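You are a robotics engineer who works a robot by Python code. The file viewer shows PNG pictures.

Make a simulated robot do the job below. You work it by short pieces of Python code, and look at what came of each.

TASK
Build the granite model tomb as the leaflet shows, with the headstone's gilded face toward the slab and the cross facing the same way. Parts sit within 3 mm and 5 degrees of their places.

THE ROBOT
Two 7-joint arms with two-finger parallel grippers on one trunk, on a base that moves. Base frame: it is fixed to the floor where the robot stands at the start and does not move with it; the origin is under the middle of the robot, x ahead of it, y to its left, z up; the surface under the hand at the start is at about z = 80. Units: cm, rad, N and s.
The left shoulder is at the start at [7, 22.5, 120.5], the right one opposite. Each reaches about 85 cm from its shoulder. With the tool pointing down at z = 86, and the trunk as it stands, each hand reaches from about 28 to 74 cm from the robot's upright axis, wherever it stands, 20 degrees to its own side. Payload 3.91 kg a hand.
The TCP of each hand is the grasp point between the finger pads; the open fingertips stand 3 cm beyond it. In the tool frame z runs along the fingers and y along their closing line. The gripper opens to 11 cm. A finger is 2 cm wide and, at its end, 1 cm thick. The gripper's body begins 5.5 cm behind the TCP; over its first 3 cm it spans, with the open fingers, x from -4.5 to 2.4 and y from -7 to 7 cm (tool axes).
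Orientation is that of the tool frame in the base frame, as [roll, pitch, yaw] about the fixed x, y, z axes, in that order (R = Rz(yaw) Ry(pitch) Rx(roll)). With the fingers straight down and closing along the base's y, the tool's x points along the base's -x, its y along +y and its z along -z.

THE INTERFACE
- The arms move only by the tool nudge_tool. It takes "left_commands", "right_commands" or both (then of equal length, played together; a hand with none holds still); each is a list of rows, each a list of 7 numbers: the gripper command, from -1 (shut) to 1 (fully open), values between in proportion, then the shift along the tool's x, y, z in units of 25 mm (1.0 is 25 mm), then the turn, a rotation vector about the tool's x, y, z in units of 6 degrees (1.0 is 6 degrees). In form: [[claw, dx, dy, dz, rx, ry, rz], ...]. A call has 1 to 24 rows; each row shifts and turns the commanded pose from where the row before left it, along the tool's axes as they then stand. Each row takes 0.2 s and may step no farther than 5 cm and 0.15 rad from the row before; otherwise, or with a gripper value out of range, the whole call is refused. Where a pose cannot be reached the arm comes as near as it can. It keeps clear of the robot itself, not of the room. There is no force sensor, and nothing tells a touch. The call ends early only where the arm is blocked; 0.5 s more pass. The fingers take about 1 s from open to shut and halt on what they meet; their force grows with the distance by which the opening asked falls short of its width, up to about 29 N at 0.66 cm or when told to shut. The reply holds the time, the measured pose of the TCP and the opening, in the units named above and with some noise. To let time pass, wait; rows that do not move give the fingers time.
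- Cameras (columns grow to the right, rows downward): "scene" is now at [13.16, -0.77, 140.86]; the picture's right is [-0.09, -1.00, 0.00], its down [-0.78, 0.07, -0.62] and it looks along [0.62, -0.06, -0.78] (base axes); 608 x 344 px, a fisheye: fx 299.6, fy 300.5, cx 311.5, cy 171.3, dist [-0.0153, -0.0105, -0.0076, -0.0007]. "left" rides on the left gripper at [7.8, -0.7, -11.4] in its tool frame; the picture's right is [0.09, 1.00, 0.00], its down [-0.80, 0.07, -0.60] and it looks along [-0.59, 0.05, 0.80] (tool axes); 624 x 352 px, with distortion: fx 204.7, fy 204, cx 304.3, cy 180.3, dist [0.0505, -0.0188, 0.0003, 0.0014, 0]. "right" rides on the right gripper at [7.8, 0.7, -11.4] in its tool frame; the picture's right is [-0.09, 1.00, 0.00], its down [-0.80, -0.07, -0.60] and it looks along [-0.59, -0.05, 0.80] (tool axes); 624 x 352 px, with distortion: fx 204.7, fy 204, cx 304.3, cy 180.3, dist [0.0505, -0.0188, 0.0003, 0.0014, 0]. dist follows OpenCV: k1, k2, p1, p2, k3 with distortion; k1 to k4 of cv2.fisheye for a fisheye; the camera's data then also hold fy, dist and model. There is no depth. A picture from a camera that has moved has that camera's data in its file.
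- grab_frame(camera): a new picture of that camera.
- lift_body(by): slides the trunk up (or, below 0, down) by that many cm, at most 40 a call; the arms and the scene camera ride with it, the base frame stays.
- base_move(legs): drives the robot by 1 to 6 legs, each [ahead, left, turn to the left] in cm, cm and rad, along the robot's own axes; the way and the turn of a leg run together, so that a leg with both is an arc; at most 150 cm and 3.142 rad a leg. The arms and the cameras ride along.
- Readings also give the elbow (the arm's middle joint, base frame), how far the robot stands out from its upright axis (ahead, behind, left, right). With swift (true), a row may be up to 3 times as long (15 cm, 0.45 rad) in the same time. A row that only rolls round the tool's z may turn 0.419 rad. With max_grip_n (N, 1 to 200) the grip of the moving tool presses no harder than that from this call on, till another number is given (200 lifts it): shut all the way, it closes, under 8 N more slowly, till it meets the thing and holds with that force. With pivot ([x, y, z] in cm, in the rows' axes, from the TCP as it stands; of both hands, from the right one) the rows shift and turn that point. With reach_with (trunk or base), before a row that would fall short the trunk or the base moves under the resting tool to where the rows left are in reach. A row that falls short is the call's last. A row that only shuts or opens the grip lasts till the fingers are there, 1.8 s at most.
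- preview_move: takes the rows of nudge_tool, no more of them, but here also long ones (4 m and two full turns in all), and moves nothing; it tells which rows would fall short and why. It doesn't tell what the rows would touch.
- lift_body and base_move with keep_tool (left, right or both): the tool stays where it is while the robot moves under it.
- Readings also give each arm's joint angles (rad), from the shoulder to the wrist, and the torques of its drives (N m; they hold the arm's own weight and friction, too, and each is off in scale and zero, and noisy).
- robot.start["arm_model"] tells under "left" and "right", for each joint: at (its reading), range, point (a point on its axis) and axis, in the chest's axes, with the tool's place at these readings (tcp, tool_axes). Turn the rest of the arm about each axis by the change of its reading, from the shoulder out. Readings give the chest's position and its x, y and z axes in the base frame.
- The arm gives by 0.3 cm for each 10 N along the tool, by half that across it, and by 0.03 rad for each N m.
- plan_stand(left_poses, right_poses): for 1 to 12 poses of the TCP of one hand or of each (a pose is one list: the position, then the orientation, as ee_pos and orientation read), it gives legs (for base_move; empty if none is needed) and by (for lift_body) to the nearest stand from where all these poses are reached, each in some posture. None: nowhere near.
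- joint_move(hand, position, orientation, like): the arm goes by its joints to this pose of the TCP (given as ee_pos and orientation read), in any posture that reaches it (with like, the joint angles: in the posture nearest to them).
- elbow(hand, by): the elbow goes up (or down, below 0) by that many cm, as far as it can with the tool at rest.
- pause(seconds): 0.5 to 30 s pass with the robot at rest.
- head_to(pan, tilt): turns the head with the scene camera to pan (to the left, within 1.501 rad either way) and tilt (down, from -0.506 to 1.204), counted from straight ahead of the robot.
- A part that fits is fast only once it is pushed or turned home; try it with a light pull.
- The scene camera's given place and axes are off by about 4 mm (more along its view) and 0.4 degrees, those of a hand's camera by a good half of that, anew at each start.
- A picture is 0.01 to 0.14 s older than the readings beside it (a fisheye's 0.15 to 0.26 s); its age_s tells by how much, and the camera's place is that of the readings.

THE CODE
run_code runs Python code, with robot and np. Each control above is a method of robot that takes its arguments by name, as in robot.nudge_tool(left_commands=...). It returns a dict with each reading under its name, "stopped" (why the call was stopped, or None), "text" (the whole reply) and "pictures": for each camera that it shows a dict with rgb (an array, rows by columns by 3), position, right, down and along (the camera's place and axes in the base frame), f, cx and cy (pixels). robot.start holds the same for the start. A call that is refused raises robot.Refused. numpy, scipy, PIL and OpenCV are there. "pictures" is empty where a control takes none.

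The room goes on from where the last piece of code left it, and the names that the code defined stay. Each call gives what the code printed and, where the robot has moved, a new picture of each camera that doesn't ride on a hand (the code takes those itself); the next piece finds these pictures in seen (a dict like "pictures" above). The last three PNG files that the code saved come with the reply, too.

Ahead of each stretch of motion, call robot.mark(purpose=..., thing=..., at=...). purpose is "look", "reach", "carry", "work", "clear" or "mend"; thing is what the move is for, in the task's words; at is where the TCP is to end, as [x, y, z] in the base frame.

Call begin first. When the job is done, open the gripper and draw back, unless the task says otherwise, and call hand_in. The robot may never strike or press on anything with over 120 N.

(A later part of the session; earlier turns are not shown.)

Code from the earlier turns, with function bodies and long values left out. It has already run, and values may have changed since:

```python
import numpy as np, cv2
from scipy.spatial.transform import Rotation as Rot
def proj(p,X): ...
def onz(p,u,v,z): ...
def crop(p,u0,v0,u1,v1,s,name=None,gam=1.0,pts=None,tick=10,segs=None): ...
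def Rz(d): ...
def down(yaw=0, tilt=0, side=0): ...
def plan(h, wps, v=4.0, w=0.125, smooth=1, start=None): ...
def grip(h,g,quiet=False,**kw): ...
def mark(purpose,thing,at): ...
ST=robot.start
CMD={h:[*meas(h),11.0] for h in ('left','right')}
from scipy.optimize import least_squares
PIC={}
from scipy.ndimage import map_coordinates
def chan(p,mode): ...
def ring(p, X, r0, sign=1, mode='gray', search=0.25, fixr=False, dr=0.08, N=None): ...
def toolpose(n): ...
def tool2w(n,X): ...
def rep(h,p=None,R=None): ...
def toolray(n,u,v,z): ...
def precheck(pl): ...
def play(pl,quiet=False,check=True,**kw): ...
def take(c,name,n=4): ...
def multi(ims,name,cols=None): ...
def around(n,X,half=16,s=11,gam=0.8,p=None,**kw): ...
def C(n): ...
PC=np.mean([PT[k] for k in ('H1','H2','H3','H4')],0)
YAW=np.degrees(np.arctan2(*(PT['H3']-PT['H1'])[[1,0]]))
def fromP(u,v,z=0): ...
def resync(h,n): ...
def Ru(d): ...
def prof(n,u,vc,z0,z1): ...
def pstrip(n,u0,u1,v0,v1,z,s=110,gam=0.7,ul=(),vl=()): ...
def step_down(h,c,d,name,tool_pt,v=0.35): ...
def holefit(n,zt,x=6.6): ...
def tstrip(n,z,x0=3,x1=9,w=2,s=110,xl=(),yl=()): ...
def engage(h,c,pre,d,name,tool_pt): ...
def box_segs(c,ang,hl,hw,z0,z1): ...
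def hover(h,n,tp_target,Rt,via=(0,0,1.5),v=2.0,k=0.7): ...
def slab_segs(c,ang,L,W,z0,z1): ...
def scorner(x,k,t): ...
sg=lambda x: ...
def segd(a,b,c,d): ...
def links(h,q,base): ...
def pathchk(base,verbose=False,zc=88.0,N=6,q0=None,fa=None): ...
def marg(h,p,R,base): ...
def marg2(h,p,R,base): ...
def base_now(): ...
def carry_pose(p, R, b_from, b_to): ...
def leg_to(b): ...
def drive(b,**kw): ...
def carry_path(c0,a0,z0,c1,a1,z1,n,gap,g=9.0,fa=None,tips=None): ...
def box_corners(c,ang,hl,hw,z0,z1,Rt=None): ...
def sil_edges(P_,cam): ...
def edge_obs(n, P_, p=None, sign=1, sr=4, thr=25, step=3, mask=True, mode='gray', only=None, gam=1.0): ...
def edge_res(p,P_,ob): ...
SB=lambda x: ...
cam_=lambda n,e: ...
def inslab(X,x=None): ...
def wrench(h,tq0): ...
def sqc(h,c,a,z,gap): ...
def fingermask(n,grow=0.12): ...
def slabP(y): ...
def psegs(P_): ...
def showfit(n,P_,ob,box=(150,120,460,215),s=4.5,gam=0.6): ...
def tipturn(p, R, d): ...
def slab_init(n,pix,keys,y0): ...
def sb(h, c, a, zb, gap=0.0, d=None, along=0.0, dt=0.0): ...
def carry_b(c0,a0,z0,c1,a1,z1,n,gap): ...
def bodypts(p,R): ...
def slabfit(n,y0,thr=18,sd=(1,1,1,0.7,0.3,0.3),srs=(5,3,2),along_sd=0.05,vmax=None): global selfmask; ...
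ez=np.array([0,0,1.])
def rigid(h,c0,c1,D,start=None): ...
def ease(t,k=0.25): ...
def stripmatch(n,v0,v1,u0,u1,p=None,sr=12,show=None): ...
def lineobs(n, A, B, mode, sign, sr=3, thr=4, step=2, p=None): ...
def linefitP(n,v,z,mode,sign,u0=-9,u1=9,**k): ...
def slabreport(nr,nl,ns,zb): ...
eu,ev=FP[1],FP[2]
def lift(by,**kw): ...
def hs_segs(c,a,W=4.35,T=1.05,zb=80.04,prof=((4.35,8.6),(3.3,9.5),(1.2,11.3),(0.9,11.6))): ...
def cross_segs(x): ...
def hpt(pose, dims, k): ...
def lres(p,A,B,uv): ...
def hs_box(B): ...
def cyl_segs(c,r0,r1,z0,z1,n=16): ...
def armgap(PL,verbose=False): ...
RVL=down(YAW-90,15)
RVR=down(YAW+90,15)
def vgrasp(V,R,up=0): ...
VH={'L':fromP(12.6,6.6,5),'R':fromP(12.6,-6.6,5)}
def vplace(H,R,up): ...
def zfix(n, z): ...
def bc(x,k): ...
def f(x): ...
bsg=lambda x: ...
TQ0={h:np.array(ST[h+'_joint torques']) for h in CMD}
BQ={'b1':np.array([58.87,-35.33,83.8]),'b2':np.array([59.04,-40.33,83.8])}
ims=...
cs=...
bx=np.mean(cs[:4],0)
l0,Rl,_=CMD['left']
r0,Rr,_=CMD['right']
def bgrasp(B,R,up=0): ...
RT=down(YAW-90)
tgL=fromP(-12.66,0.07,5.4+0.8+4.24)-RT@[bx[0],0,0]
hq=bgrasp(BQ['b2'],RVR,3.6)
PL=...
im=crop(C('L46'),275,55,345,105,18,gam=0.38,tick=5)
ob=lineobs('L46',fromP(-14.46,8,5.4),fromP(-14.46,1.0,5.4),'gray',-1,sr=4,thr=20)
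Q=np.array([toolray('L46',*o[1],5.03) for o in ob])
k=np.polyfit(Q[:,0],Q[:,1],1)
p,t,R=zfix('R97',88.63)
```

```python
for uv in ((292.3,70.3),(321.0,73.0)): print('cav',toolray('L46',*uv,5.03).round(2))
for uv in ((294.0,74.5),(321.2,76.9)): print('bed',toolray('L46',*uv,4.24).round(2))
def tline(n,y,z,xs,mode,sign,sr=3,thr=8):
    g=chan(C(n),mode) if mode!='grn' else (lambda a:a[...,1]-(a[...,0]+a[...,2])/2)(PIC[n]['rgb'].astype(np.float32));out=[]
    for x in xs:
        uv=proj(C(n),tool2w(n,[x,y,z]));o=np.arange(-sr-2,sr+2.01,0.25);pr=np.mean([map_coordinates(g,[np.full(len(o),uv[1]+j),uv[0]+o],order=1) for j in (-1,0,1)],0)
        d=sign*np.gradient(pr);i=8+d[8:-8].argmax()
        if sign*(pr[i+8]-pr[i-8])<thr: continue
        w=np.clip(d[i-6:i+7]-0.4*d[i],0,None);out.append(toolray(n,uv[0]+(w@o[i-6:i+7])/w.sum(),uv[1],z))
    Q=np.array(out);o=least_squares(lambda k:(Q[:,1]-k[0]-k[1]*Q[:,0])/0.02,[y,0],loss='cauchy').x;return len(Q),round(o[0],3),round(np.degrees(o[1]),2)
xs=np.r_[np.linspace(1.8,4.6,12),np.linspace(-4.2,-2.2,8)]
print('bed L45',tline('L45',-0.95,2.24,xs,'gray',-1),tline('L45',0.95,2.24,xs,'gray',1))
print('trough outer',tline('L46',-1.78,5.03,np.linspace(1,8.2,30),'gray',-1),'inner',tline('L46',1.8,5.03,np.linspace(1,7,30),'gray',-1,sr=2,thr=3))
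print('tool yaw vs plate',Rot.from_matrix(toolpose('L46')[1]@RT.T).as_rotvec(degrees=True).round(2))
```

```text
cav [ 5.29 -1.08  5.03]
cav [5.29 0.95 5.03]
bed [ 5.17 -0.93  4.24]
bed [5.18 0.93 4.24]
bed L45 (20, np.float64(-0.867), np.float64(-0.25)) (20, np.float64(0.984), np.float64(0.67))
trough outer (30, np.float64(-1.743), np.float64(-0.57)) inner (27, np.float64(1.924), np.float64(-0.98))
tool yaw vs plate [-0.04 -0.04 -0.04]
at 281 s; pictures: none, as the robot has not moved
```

```python
TQ0={h:np.array(ST[h+'_joint torques']) for h in CMD}
l0,Rl,_=CMD['left'];r0=CMD['right'][0].copy();d=Rl@[0,-0.03,0];R2=Rl@Rz(-0.7)
PL={'left':plan('left',[(l0+d+[0,0,-0.45],R2,None,0.25),(l0+d+[0,0,-1.3],R2,None,0.3)],smooth=0.5),'right':plan('right',[(r0+[-0.02,0,-3.5],None,3.6,0.8)])}
play(PL);take('left','L47');take('right','R98');rep('left');rep('right');print(wrench('left',TQ0['left']))
multi([crop(C('L47'),260,20,350,215,5,gam=0.5,tick=10),crop(C('R98'),265,85,345,195,8,gam=0.7,tick=5)],'a.png')
```

```text
t=282.7 chest [24.91, -10.02, 126.93]
 left p=[53.86 -5.16 90.79] err=[ 0.   -0.05 -0.02] rerr=[ 0.06  0.04 -0.15] open=1.90 q=[1.62, 0.26, -1.97, 2.11, -1.21, -0.16, 1.78] tq=[11.5, 0.9, 7.9, 1.9, 0.0, -0.2, 0.3]
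 right p=[ 59.17 -40.82  85.12] err=[ 0.13 -0.04 -0.12] rerr=[ 0.41  0.16 -0.01] open=3.66 q=[1.58, 1.5, -2.18, 2.02, -0.9, -0.01, 0.46] tq=[5.8, 0.1, 6.5, 1.6, 0.2, 0.0, 0.2]
left true [54.06 -5.26 90.84] err-cmd [ 0.2  -0.15  0.03] [ 0.02  0.02 -0.27]
right true [ 59.12 -40.83  85.08] err-cmd [ 0.09 -0.05 -0.16] [ 0.44  0.17 -0.09]
[ 0.   0.1 -0.3]
at 283 s; pictures: scene, a.png
```

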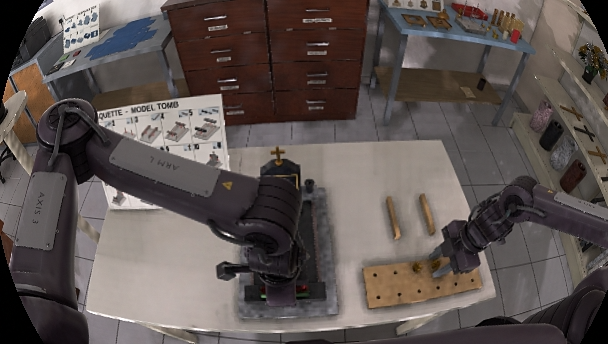

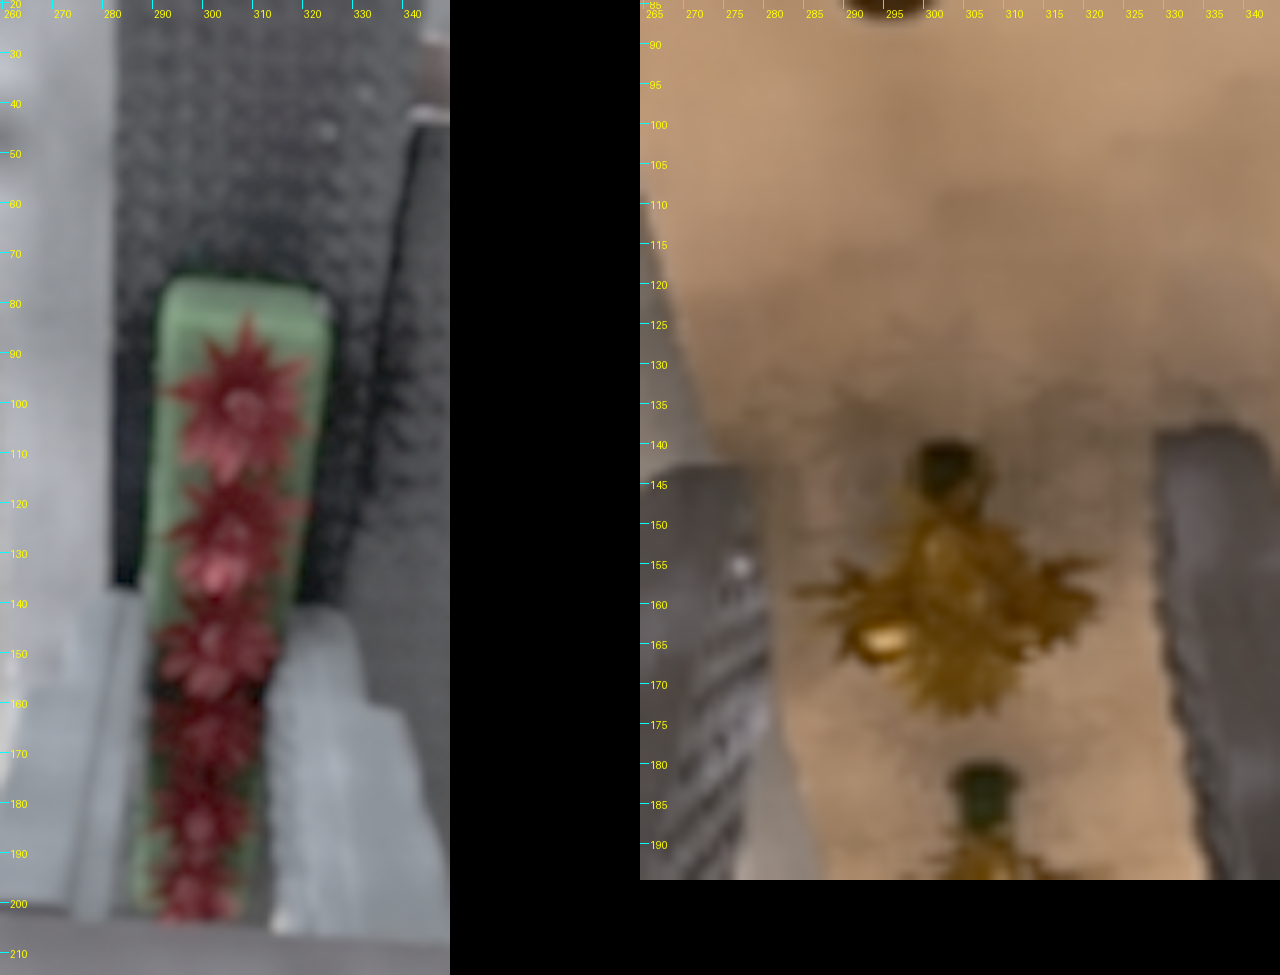

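```python
l0=CMD['left'][0].copy()
PL={'left':plan('left',[(l0+[0,0,-0.64],None,None,0.15)],smooth=0.5),'right':[(CMD['right'][0],CMD['right'][1],0.0)]}
play(PL,max_grip_n=12);take('left','L48');take('right','R99');rep('left');rep('right');print(wrench('left',TQ0['left']))
multi([crop(C('L48'),260,20,350,215,5,gam=0.5,tick=10),crop(C('R99'),265,85,345,195,8,gam=0.7,tick=5)],'a.png')
```

```text
t=284.7 chest [24.9, -9.99, 126.93]
 left p=[54.03 -5.2  90.13] err=[ 0.17 -0.09 -0.04] rerr=[0.16 0.16 0.25] open=1.96 q=[1.6, 0.26, -1.98, 2.09, -1.2, -0.17, 1.78] tq=[11.5, 0.1, 7.9, 2.0, 0.2, -0.2, 0.4]
 right p=[ 59.09 -40.78  85.1 ] err=[ 0.05  0.   -0.14] rerr=[ 0.24 -0.02  0.17] open=2.85 q=[1.58, 1.5, -2.18, 2.02, -0.89, -0.01, 0.46] tq=[5.8, 1.5, 6.1, 1.5, -0.0, -0.1, 0.1]
left true [54.05 -5.17 90.17] err-cmd [ 0.19 -0.06  0.  ] [0.07 0.08 0.19]
right true [ 58.98 -40.93  85.01] err-cmd [-0.06 -0.15 -0.23] [0.25 0.01 0.05]
[-0.  -0.3 -0.6]
at 285 s; pictures: scene, a.png
```

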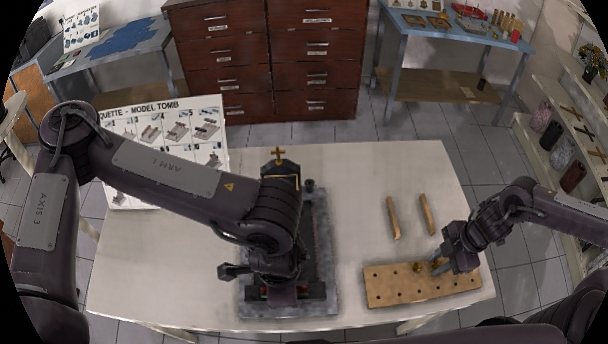

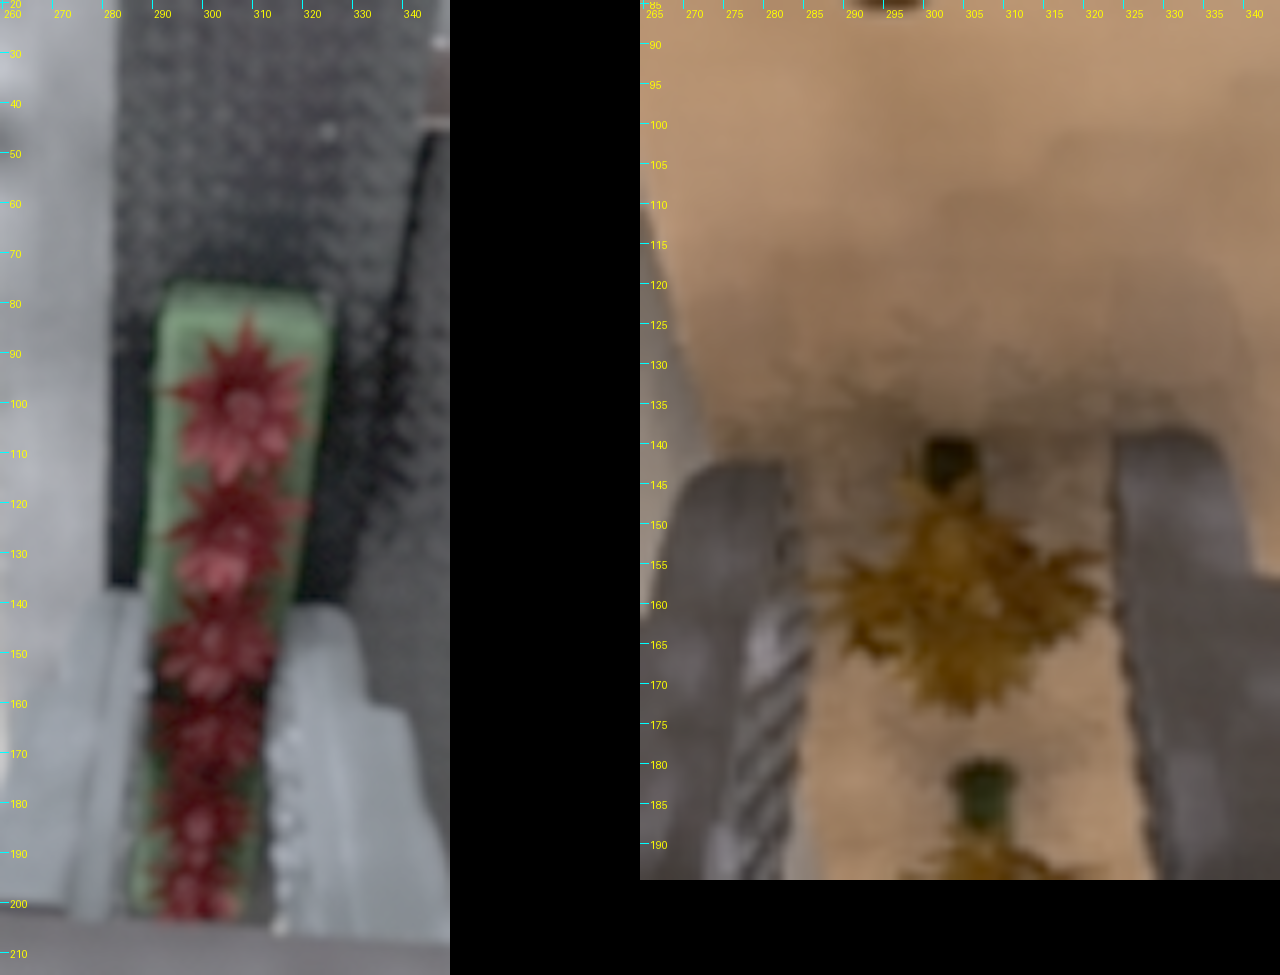

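```python
mark('clear','flower bed',CMD['left'][0]+[0,0,3.5])
grip('left',3.4,quiet=True);print(ST['left_opening'],ST['right_opening'],ST['clock'])
take('left','L49');take('right','R100')
multi([crop(C('L48'),260,55,350,215,5,gam=0.5,tick=10),crop(C('L49'),260,55,350,215,5,gam=0.5,tick=10),crop(C('R100'),265,105,345,195,8,gam=0.7,tick=5)],'a.png')
```

```text
3.41 2.85 285.5
at 286 s; pictures: scene, a.png
```

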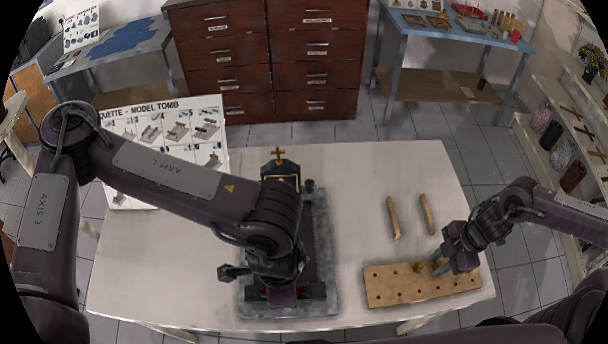

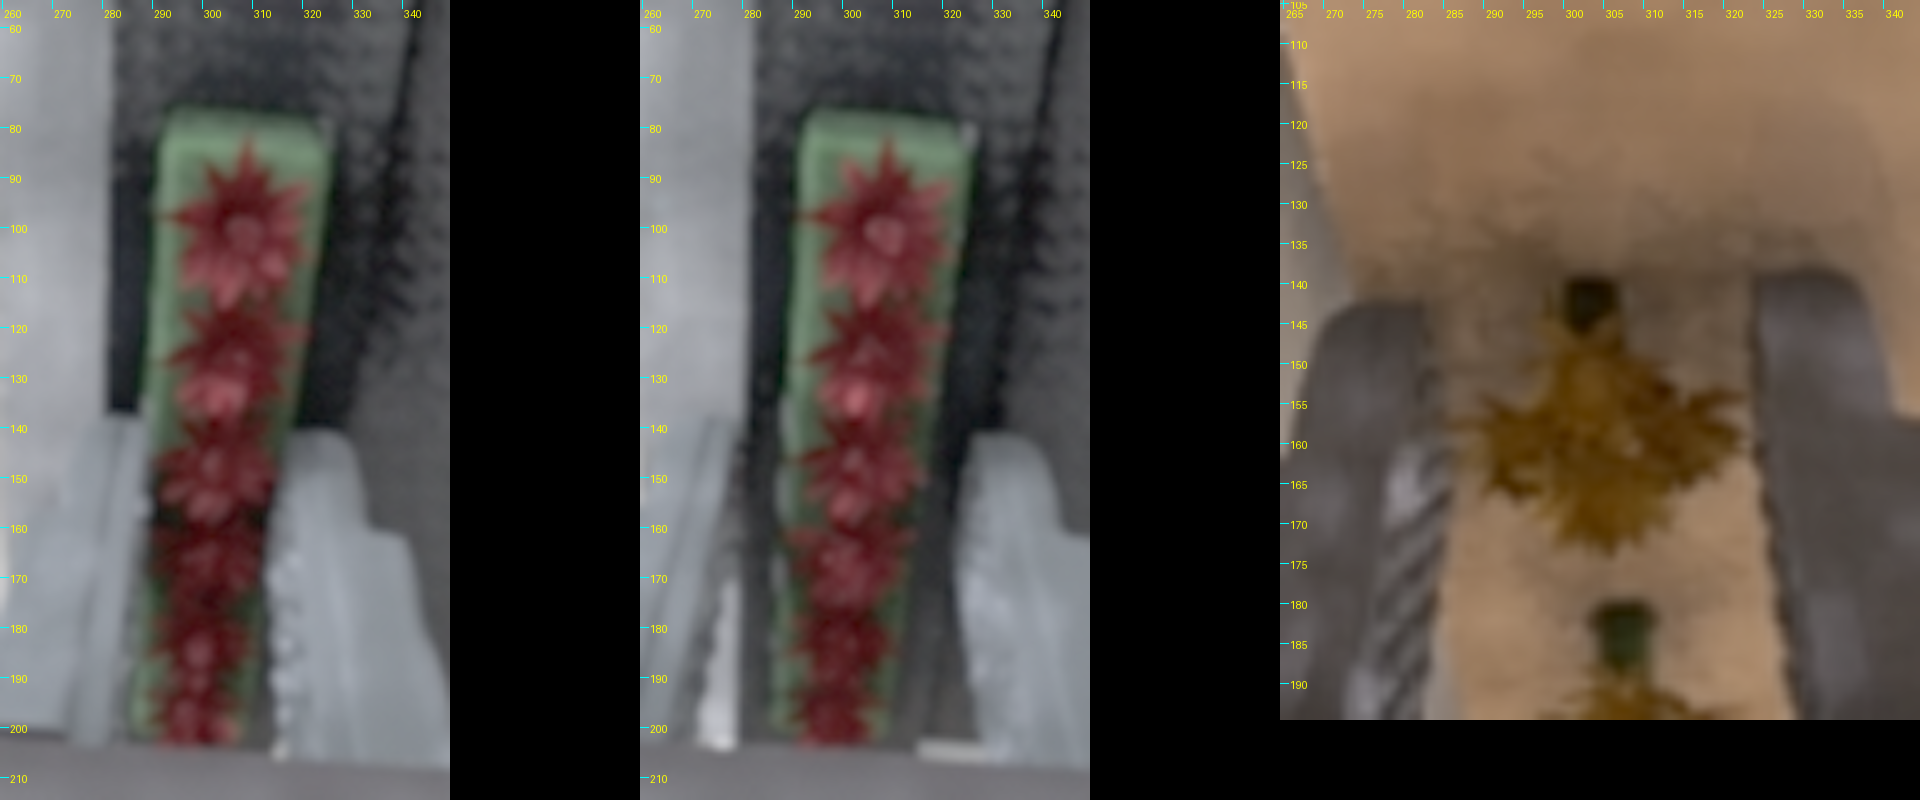

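```python
l0,Rl,_=CMD['left'];r0,Rr,_=CMD['right']
VT={k:VH[k]+[0,0,3.45] for k in VH}
tgR=VT['R']+[0,0,1.0+3.0]-RVR@[0,0,1.75];hq=bgrasp(BQ['b1'],RVL,3.6)
PL={'right':plan('right',[(r0+[0,0,1.9],None,None,0.9),(r0+[2,0,7.5],None,None,3),([74,-25,98],None,None,4.0),(tgR+[-0.3,-2.2,1.3],None,None,3.5),(tgR,RVR,None,1.2)]),
    'left':plan('left',[(l0+[0,0,2.8],None,3.6,1.0),(l0+[0.3,-3,3.8],None,4.0,0.9),(hq+[-1,5,3.2],RVL,4.2,3.0),(hq+[0,0.5,1.4],RVL,4.2,3),(hq,RVL,4.2,1.2)])}
t=precheck(PL);print({h:len(PL[h]) for h in PL},t,armgap(PL))
```

```text
{'right': 18, 'left': 19} left hand would fall short: row 16, 17, 18 (row 16: the arm would meet the robot's body; short by 0.8 cm and 0.0 rad; no clear posture reaches the last pose from here; it does with the base -7.1 cm ahead and -7.1 to the left; it does with the tool turned by [-0.175, -0.192, 0.052] rad about the base axes; with reach_with the robot looks for a place from which the rows are in reach) (of 19) [(38, 29), (38, 29), (37, 29), (37, 28), (36, 27), (35, 25), (32, 22), (29, 18), (25, 14), (23, 11), (21, 8), (20, 8), (20, 9), (19, 10), (18, 12), (17, 14), (18, 16), (19, 17), (19, 17)]
at 286 s; pictures: scene
```

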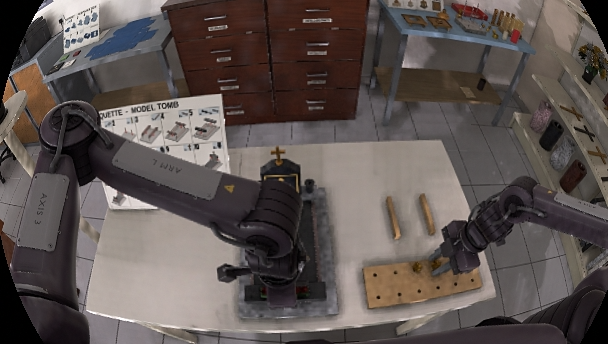

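```python
for yaw,tilt in ((-88,25),(-60,15),(-60,22),(-60,28),(-45,22),(-45,28),(-75,30)):
    Rq=down(yaw,tilt);hq=bgrasp(BQ['b1'],Rq,3.6)
    PL['left']=plan('left',[(l0+[0,0,2.8],None,3.6,1.0),(l0+[0.3,-3,3.8],None,4.0,0.9),(hq+[-1,5,3.2],Rq,4.2,3.0),(hq+[0,0.5,1.4],Rq,4.2,3),(hq,Rq,4.2,1.2)])
    t=precheck({'right':PL['right'],'left':PL['left']+[(hq+[0,-0.4,-3.7],Rq,4.2)]});print(yaw,tilt,t and t[:150])
```

```text
-88 25 None
-60 15 left hand would fall short: row 16, 17, 18, 20 (row 16: the arm would meet the robot's body; short by 1.8 cm and 0.017 rad; no clear posture reaches t
-60 22 left hand would fall short: row 17, 20 (row 17: the arm would meet the robot's body; short by 0.9 cm and 0.0 rad; no clear posture reaches the last po
-60 28 None
-45 22 left hand would fall short: row 16, 17, 18, 20 (row 16: the arm would meet the robot's body; short by 0.6 cm and 0.0 rad; no clear posture reaches the
-45 28 left hand would fall short: row 17, 20 (row 17: the arm would meet the robot's body; short by 0.4 cm and 0.0 rad; no clear posture reaches the last po
-75 30 None
at 286 s; pictures: scene
```

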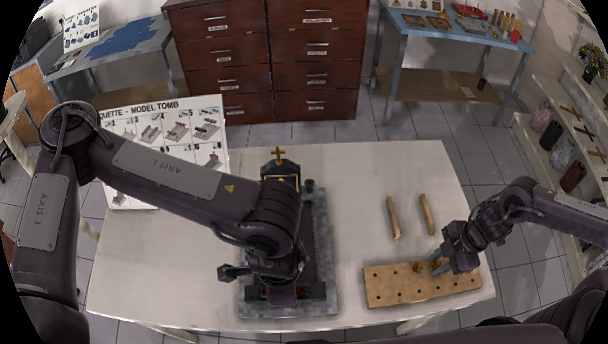

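```python
RQ=down(YAW-90,26);hq=np.r_[BQ['b1'][:2],83.45+3.6]-RQ@[0,0,1.9]
PL['left']=plan('left',[(l0+[0,0,2.8],None,3.6,1.0),(l0+[0.3,-3,3.8],None,4.0,0.9),(hq+[-1,5,3.2],RQ,4.2,3.0),(hq+[0,0.5,1.4],RQ,4.2,3),(hq,RQ,4.2,1.2)])
print(min(armgap(PL),key=lambda a:a[1]))
mark('carry','bouquet',tgR-[0,0,2.2])
play(PL);take('left','L50');take('right','R101');take('scene','S43');rep('left',hq,RQ);rep('right',tgR,RVR)
multi([crop(C('R101'),270,100,340,185,9,gam=0.6,tick=5,pts=[VT['R']]),crop(C('L50'),270,100,340,185,9,gam=0.7,tick=5,pts=[BQ['b1']-[0,0,0.35],BQ['b1']-[0,0,2.15]])],'a.png')
```

```text
(20, 8)
t=289.8 chest [25.19, -9.9, 127.19]
 right p=[ 79.37 -11.2   95.78] err=[-0.01 -0.08 -0.03] rerr=[ 0.24 -0.02  0.17] open=2.85 q=[1.62, 0.42, -1.84, 1.41, -1.1, 0.22, 1.06] tq=[17.3, 1.0, 8.2, -1.3, 0.3, 0.1, 0.1]
 left p=[ 58.85 -34.44  88.75] err=[ 0.01  0.06 -0.01] rerr=[ 0.04  0.03 -0.04] open=4.22 q=[1.39, -0.3, -1.91, 1.34, -0.8, -0.12, 1.57] tq=[11.9, -1.4, 9.4, 2.0, 1.0, -0.2, 0.4]
left true [ 58.91 -34.34  88.87] err-cmd [0.07 0.16 0.12] [-0.03  0.09 -0.15] | to target [0.07 0.16 0.12] [-0.03  0.09 -0.15]
right true [ 79.34 -11.2   95.76] err-cmd [-0.04 -0.08 -0.05] [0.22 0.01 0.09] | to target [-0.04 -0.08 -0.05] [0.22 0.01 0.09]
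at 290 s; pictures: scene, a.png
```

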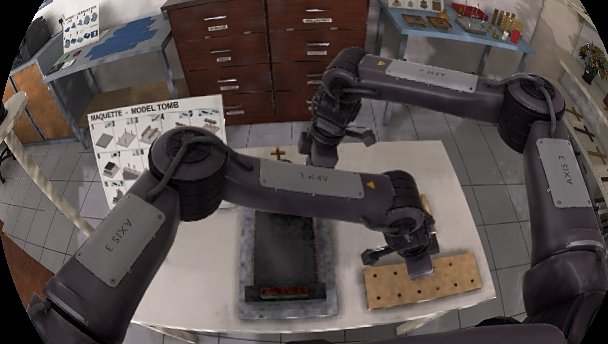

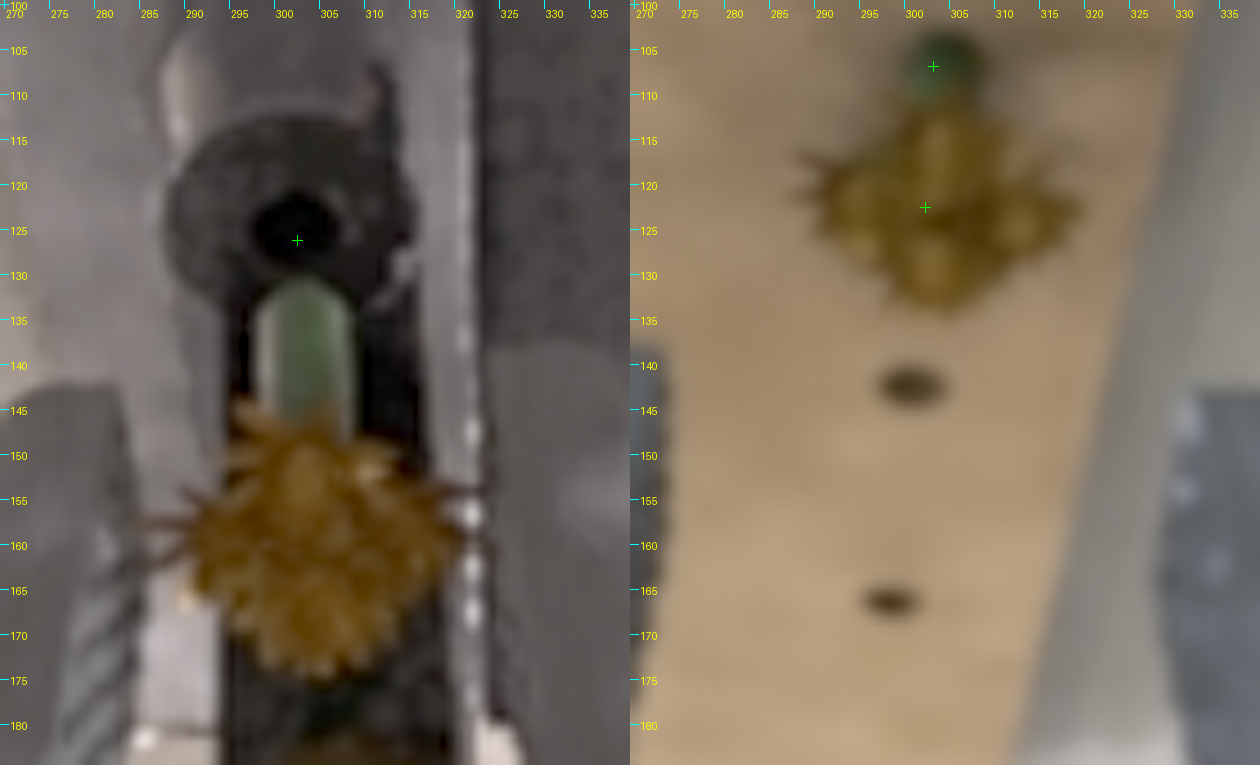

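```python
p,t,R=zfix('R99',85.08);bs=onz(p,303.1,142.6,81.65)-t;hd=onz(p,304.3,160,83.45)-t;print('pickup base',bs.round(2),'head',hd.round(2),'dead reck',(BQ['b2']-(toolpose('R99')[0]+PIC['R99']['tp']+toolpose('R98')[0]+PIC['R98']['tp'])/4).round(2))
for L in (1.0,1.2,1.4): print(L,(onz(p,303.0,133.7,81.65-L)-t).round(2))
Rp=R
p,t,R=zfix('R101',95.77);o=ring(p,VT['R'],0.42,search=0.35);print('hole',(o[1]-t).round(2),o[0],o[2]);o=ring(p,VT['R'],1.2,search=0.35);print('rim',(o[1]-t).round(2),o[2]);print('dead reck',(VT['R']-(toolpose('R101')[0]+PIC['R101']['tp'])/2).round(2))
print('vase base check',(onz(p,302.4,124.9,90.12)-t).round(2))
p,t,R=zfix('L50',88.81);print('left base',(onz(p,304.6,106.5,81.65)-t).round(2),'head',(onz(p,303.3,122.8,83.45)-t).round(2),'wanted',(R@[0,0,1.9]).round(2),'dr',(BQ['b1']-(toolpose('L50')[0]+PIC['L50']['tp'])/2).round(2))
```

```text
pickup base [ 0.02  0.42 -3.43] head [-0.03  0.51 -1.63] dead reck [-0.05  0.51 -1.28]
1.0 [ 0.01  0.35 -4.43]
1.2 [ 0.01  0.51 -4.63]
1.4 [ 0.02  0.67 -4.83]
hole [ 0.05  0.43 -5.65] [302.27128743 125.24893719] 0.4408439763749976
rim [ 0.1   0.33 -5.65] 1.1879385034970928
dead reck [ 0.01  0.53 -5.65]
vase base check [ 0.04  0.39 -5.65]
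left base [ 0.07 -0.87 -7.16] head [ 0.03 -0.94 -5.36] wanted [ 0.02 -0.83 -1.71] dr [-0.01 -0.94 -5.01]
at 290 s; pictures: none, as the robot has not moved
```

```python
TQ0={h:np.array(ST[h+'_joint torques']) for h in CMD}
l0=CMD['left'][0].copy();r0=CMD['right'][0].copy();d=np.array([0.05,-0.02,0])
PL={'right':plan('right',[(r0+d+[0,0,-0.6],None,None,0.35),(r0+d+[0,0,-1.7],None,None,0.33)],smooth=0.5),'left':plan('left',[(l0+[0.02,-0.08,-3.6],None,3.7,0.8)])}
play(PL);take('left','L51');take('right','R102');rep('left');rep('right');print(wrench('right',TQ0['right']))
multi([crop(C('R102'),270,100,340,185,9,gam=0.6,tick=5),crop(C('L51'),270,100,340,185,9,gam=0.7,tick=5)],'a.png')
```

```text
t=291.7 chest [25.05, -9.86, 126.87]
 right p=[ 79.46 -10.99  93.96] err=[ 0.03  0.15 -0.15] rerr=[ 0.24 -0.08  0.16] open=2.85 q=[1.61, 0.41, -1.88, 1.39, -1.06, 0.22, 1.06] tq=[17.4, 1.7, 8.0, -0.6, 0.2, 0.0, 0.1]
 left p=[ 59.11 -34.54  85.1 ] err=[ 0.25  0.04 -0.06] rerr=[ 0.22 -0.07 -0.04] open=3.76 q=[1.31, -0.32, -1.94, 1.26, -0.76, -0.14, 1.5] tq=[11.7, -3.8, 9.0, 1.7, 1.1, -0.1, 0.3]
left true [ 59.01 -34.55  85.08] err-cmd [ 0.15  0.03 -0.08] [ 0.07 -0.08  0.05]
right true [ 79.38 -11.06  93.99] err-cmd [-0.05  0.08 -0.12] [ 0.34 -0.1   0.06]
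[-0.2 -0.5  0.3]
at 292 s; pictures: scene, a.png
```

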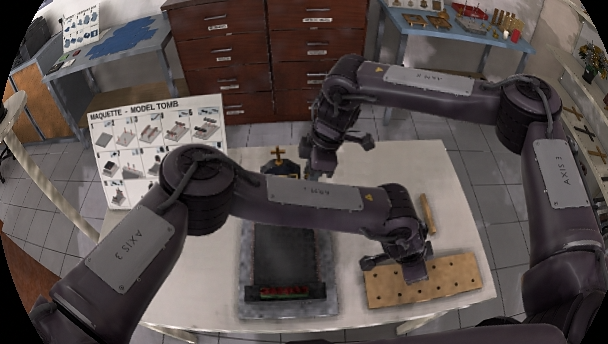

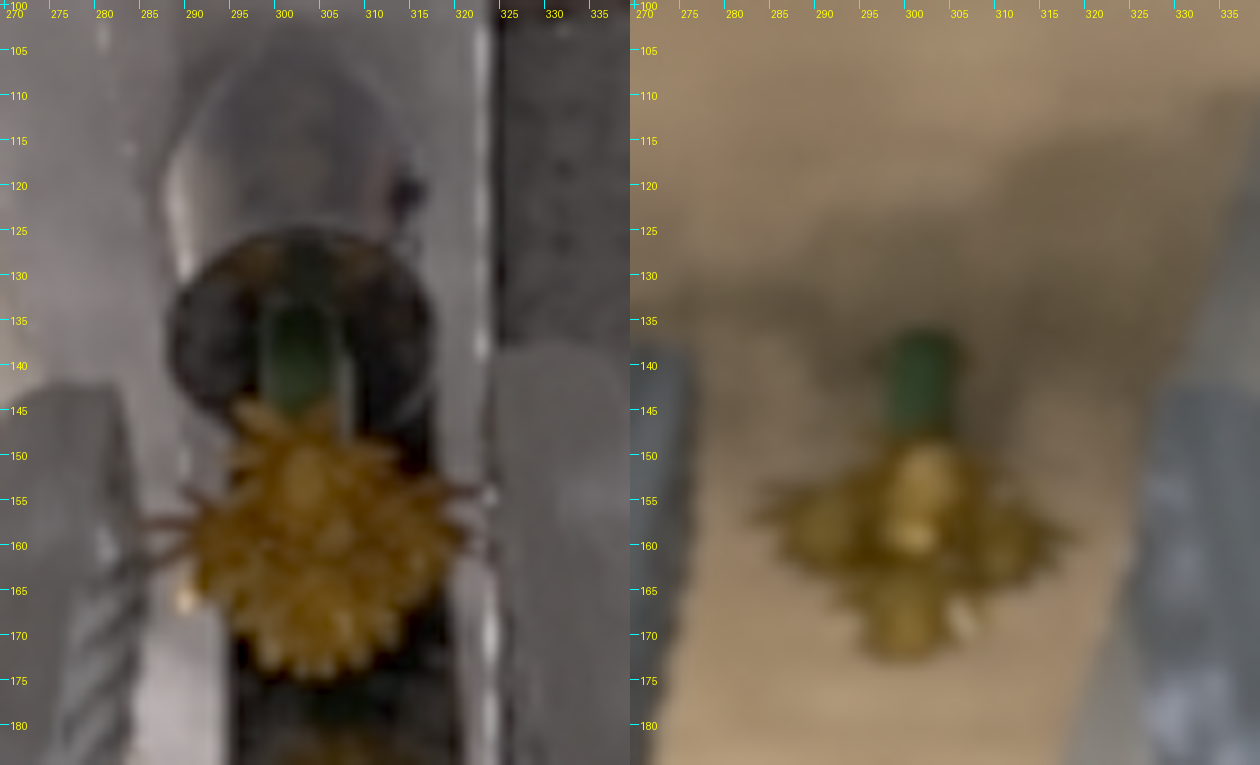

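```python
r0=CMD['right'][0].copy()
PL={'right':plan('right',[(r0+[0,0,-0.7],None,None,0.17)],smooth=0.5),'left':[(CMD['left'][0],CMD['left'][1],0.0)]}
play(PL,max_grip_n=12);take('left','L52');take('right','R103');rep('left');rep('right');print(wrench('right',TQ0['right']))
multi([crop(C('R103'),270,100,340,185,9,gam=0.6,tick=5),crop(C('L52'),270,100,340,185,9,gam=0.7,tick=5)],'a.png')
```

```text
t=294.0 chest [25.05, -9.88, 126.87]
 right p=[ 79.39 -11.14  93.26] err=[-0.04  0.   -0.15] rerr=[ 0.24 -0.02  0.06] open=2.85 q=[1.6, 0.41, -1.88, 1.39, -1.05, 0.21, 1.06] tq=[17.3, 1.0, 8.5, -0.9, 0.3, 0.1, 0.1]
 left p=[ 58.96 -34.56  85.12] err=[ 0.1   0.02 -0.04] rerr=[0.33 0.04 0.02] open=2.86 q=[1.31, -0.32, -1.94, 1.25, -0.77, -0.13, 1.5] tq=[12.0, -3.0, 9.3, 2.2, 1.0, -0.2, 0.3]
left true [ 59.06 -34.49  85.04] err-cmd [ 0.2   0.09 -0.12] [0.41 0.09 0.04]
right true [ 79.33 -11.13  93.22] err-cmd [-0.09  0.01 -0.19] [ 0.17 -0.02  0.08]
[-0.3  0.   0.4]
at 294 s; pictures: scene, a.png
```

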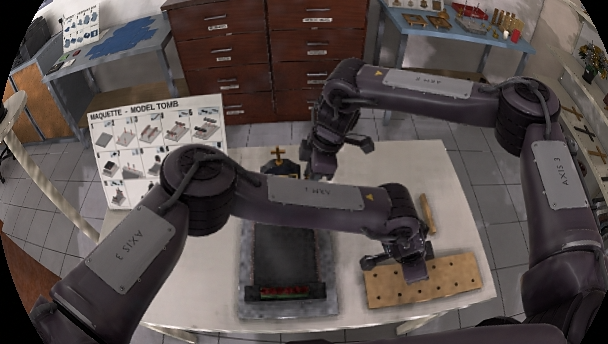

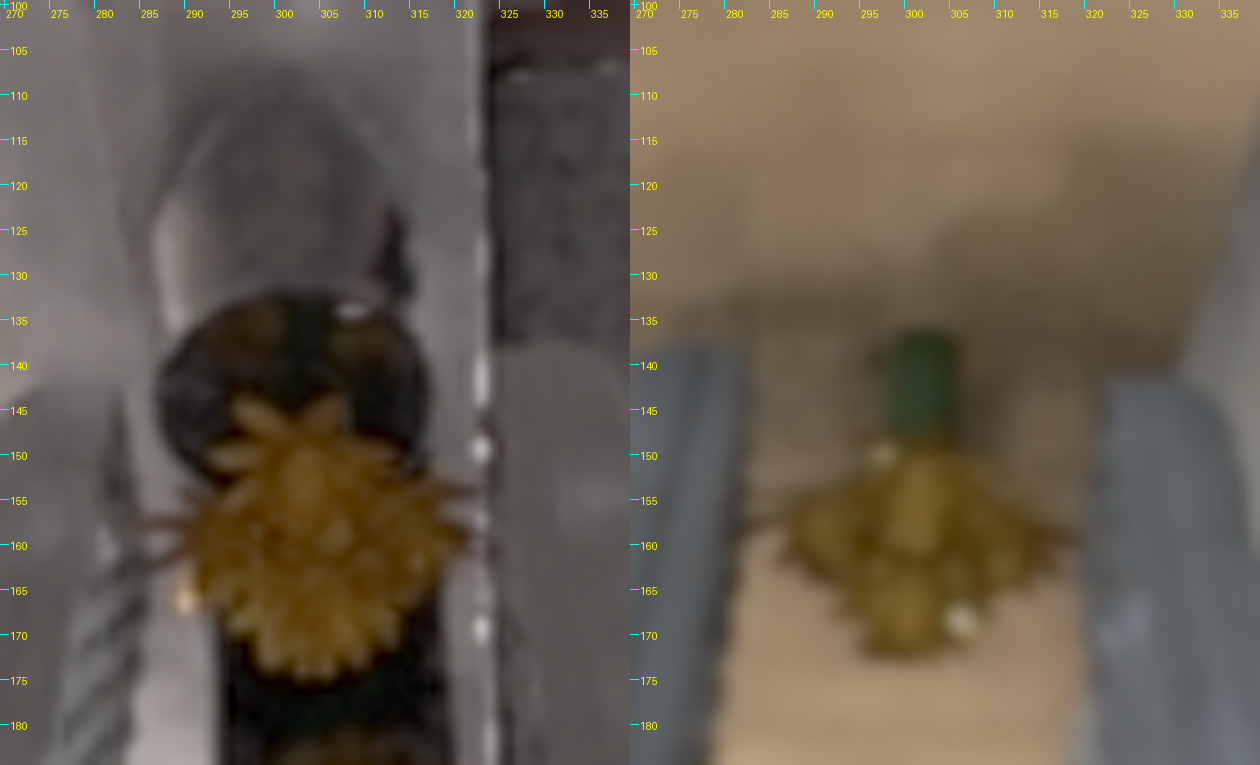

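```python
mark('clear','bouquet',CMD['right'][0]+[0,-2,4])
grip('right',4.2,quiet=True);take('right','R104');print(ST['right_opening'],ST['left_opening'])
multi([crop(C('R103'),270,100,340,185,9,gam=0.6,tick=5),crop(C('R104'),270,100,340,185,9,gam=0.6,tick=5)],'a.png')
```

```text
4.16 2.86
at 295 s; pictures: scene, a.png
```

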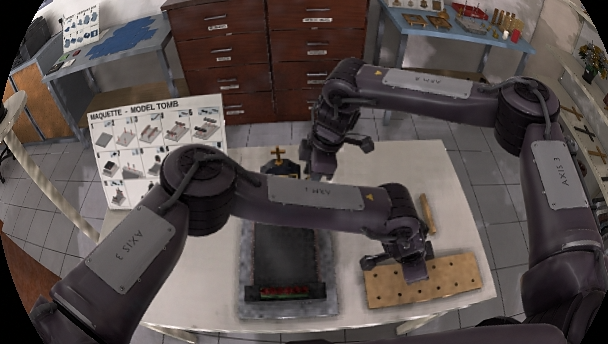

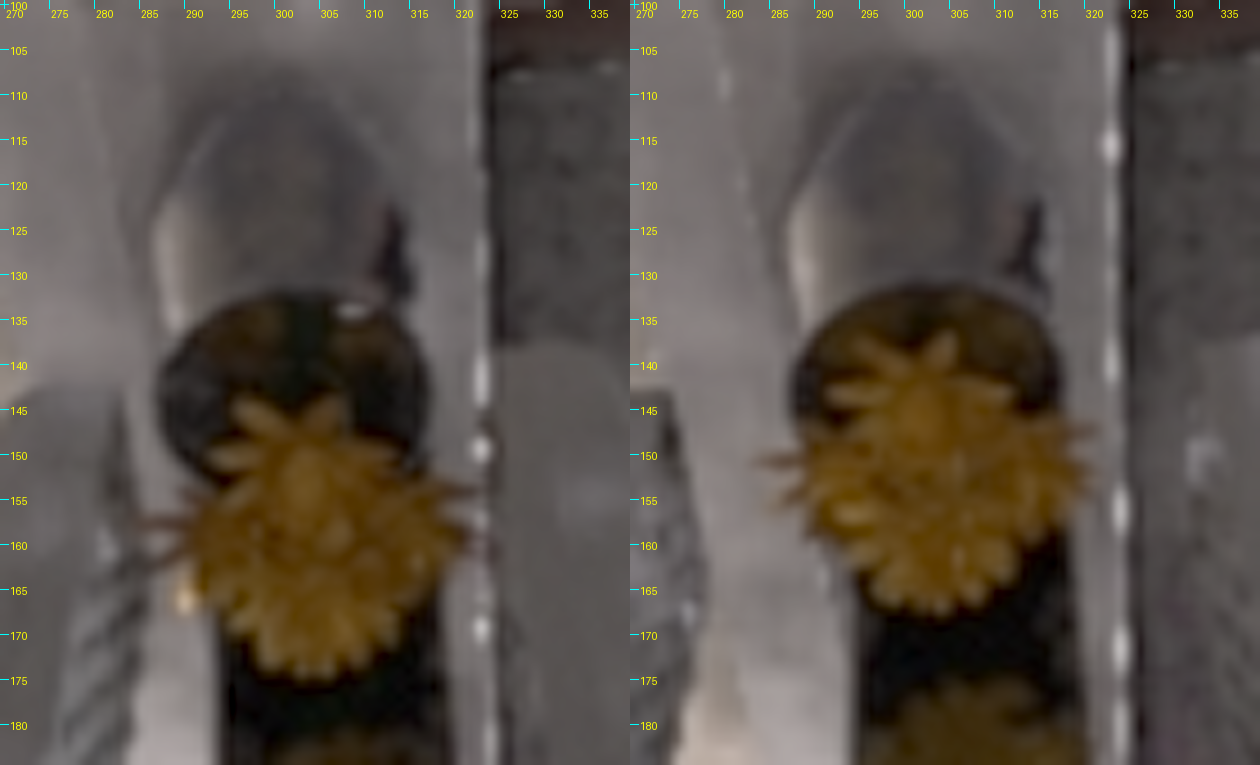

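```python
l0,Rl,_=CMD['left'];r0,Rr,_=CMD['right']
tgL=VT['L']+[0,0,1.0+2.9]-RQ@[0,0,1.9]
PL={'left':plan('left',[(l0+[0,0,1.9],None,None,0.8),(l0+[0,2,7.5],None,None,2.5),([61,-5,97.5],None,None,4.2),([72,8,98],None,None,4.2),(tgL+[-0.4,2.2,1.3],None,None,3),(tgL,RQ,None,1.2)]),
    'right':plan('right',[(r0-1.2*ev+3.4*ez,None,4.4,1.5),(r0-6*ev+6*ez,None,7,3),([77,-27,102],down(105,18),11,2.5)])}
t=precheck(PL);print({h:len(PL[h]) for h in PL},t,armgap(PL))
```

```text
{'left': 22, 'right': 11} None [(20, 16), (20, 16), (20, 15), (20, 14), (20, 12), (21, 10), (20, 9), (21, 8), (23, 11), (25, 14), (28, 17), (31, 20), (34, 22), (35, 25), (38, 27), (40, 29), (41, 30), (40, 29), (39, 28), (38, 27), (37, 26), (37, 26)]
at 295 s; pictures: scene
```

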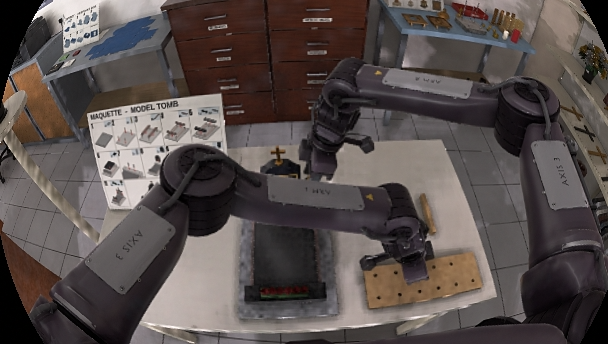

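```python
mark('carry','bouquet',tgL-[0,0,2.9])
play(PL);take('left','L53');take('right','R105');take('scene','S44');rep('left',tgL,RQ);rep('right')
multi([crop(C('L53'),275,100,335,180,11,gam=0.6,tick=5,pts=[VT['L']]),crop(C('L52'),275,100,335,180,11,gam=0.7,tick=5)],'a.png')
crop(C('S44'),235,140,335,215,10,'b.png',gam=0.6,tick=5)
crop(C('R105'),200,80,560,230,4,'c.png',gam=0.6,tick=20)
```

```text
t=299.7 chest [25.05, -9.67, 127.07]
 left p=[78.89  3.29 95.72] err=[ 0.03 -0.07 -0.01] rerr=[ 0.16 -0.08  0.19] open=2.86 q=[1.61, 0.61, -1.87, 1.45, -0.96, 0.36, 0.88] tq=[16.9, 0.5, 9.6, 0.3, 0.8, -0.0, 0.3]
 right p=[ 76.99 -26.92 101.84] err=[-0.01  0.08 -0.16] rerr=[-0.1  -0.34  0.13] open=10.76 q=[1.84, 0.86, -1.93, 1.63, -1.21, 0.42, 0.62] tq=[14.6, -1.4, 8.8, -1.4, 0.2, 0.1, 0.1]
left true [79.01  3.31 95.78] err-cmd [ 0.15 -0.05  0.05] [ 0.24 -0.03  0.06] | to target [ 0.15 -0.05  0.05] [ 0.24 -0.03  0.06]
right true [ 76.98 -27.04 101.93] err-cmd [-0.02 -0.04 -0.07] [ 0.06 -0.19  0.15]
at 300 s; pictures: scene, a.png, b.png, c.png
```

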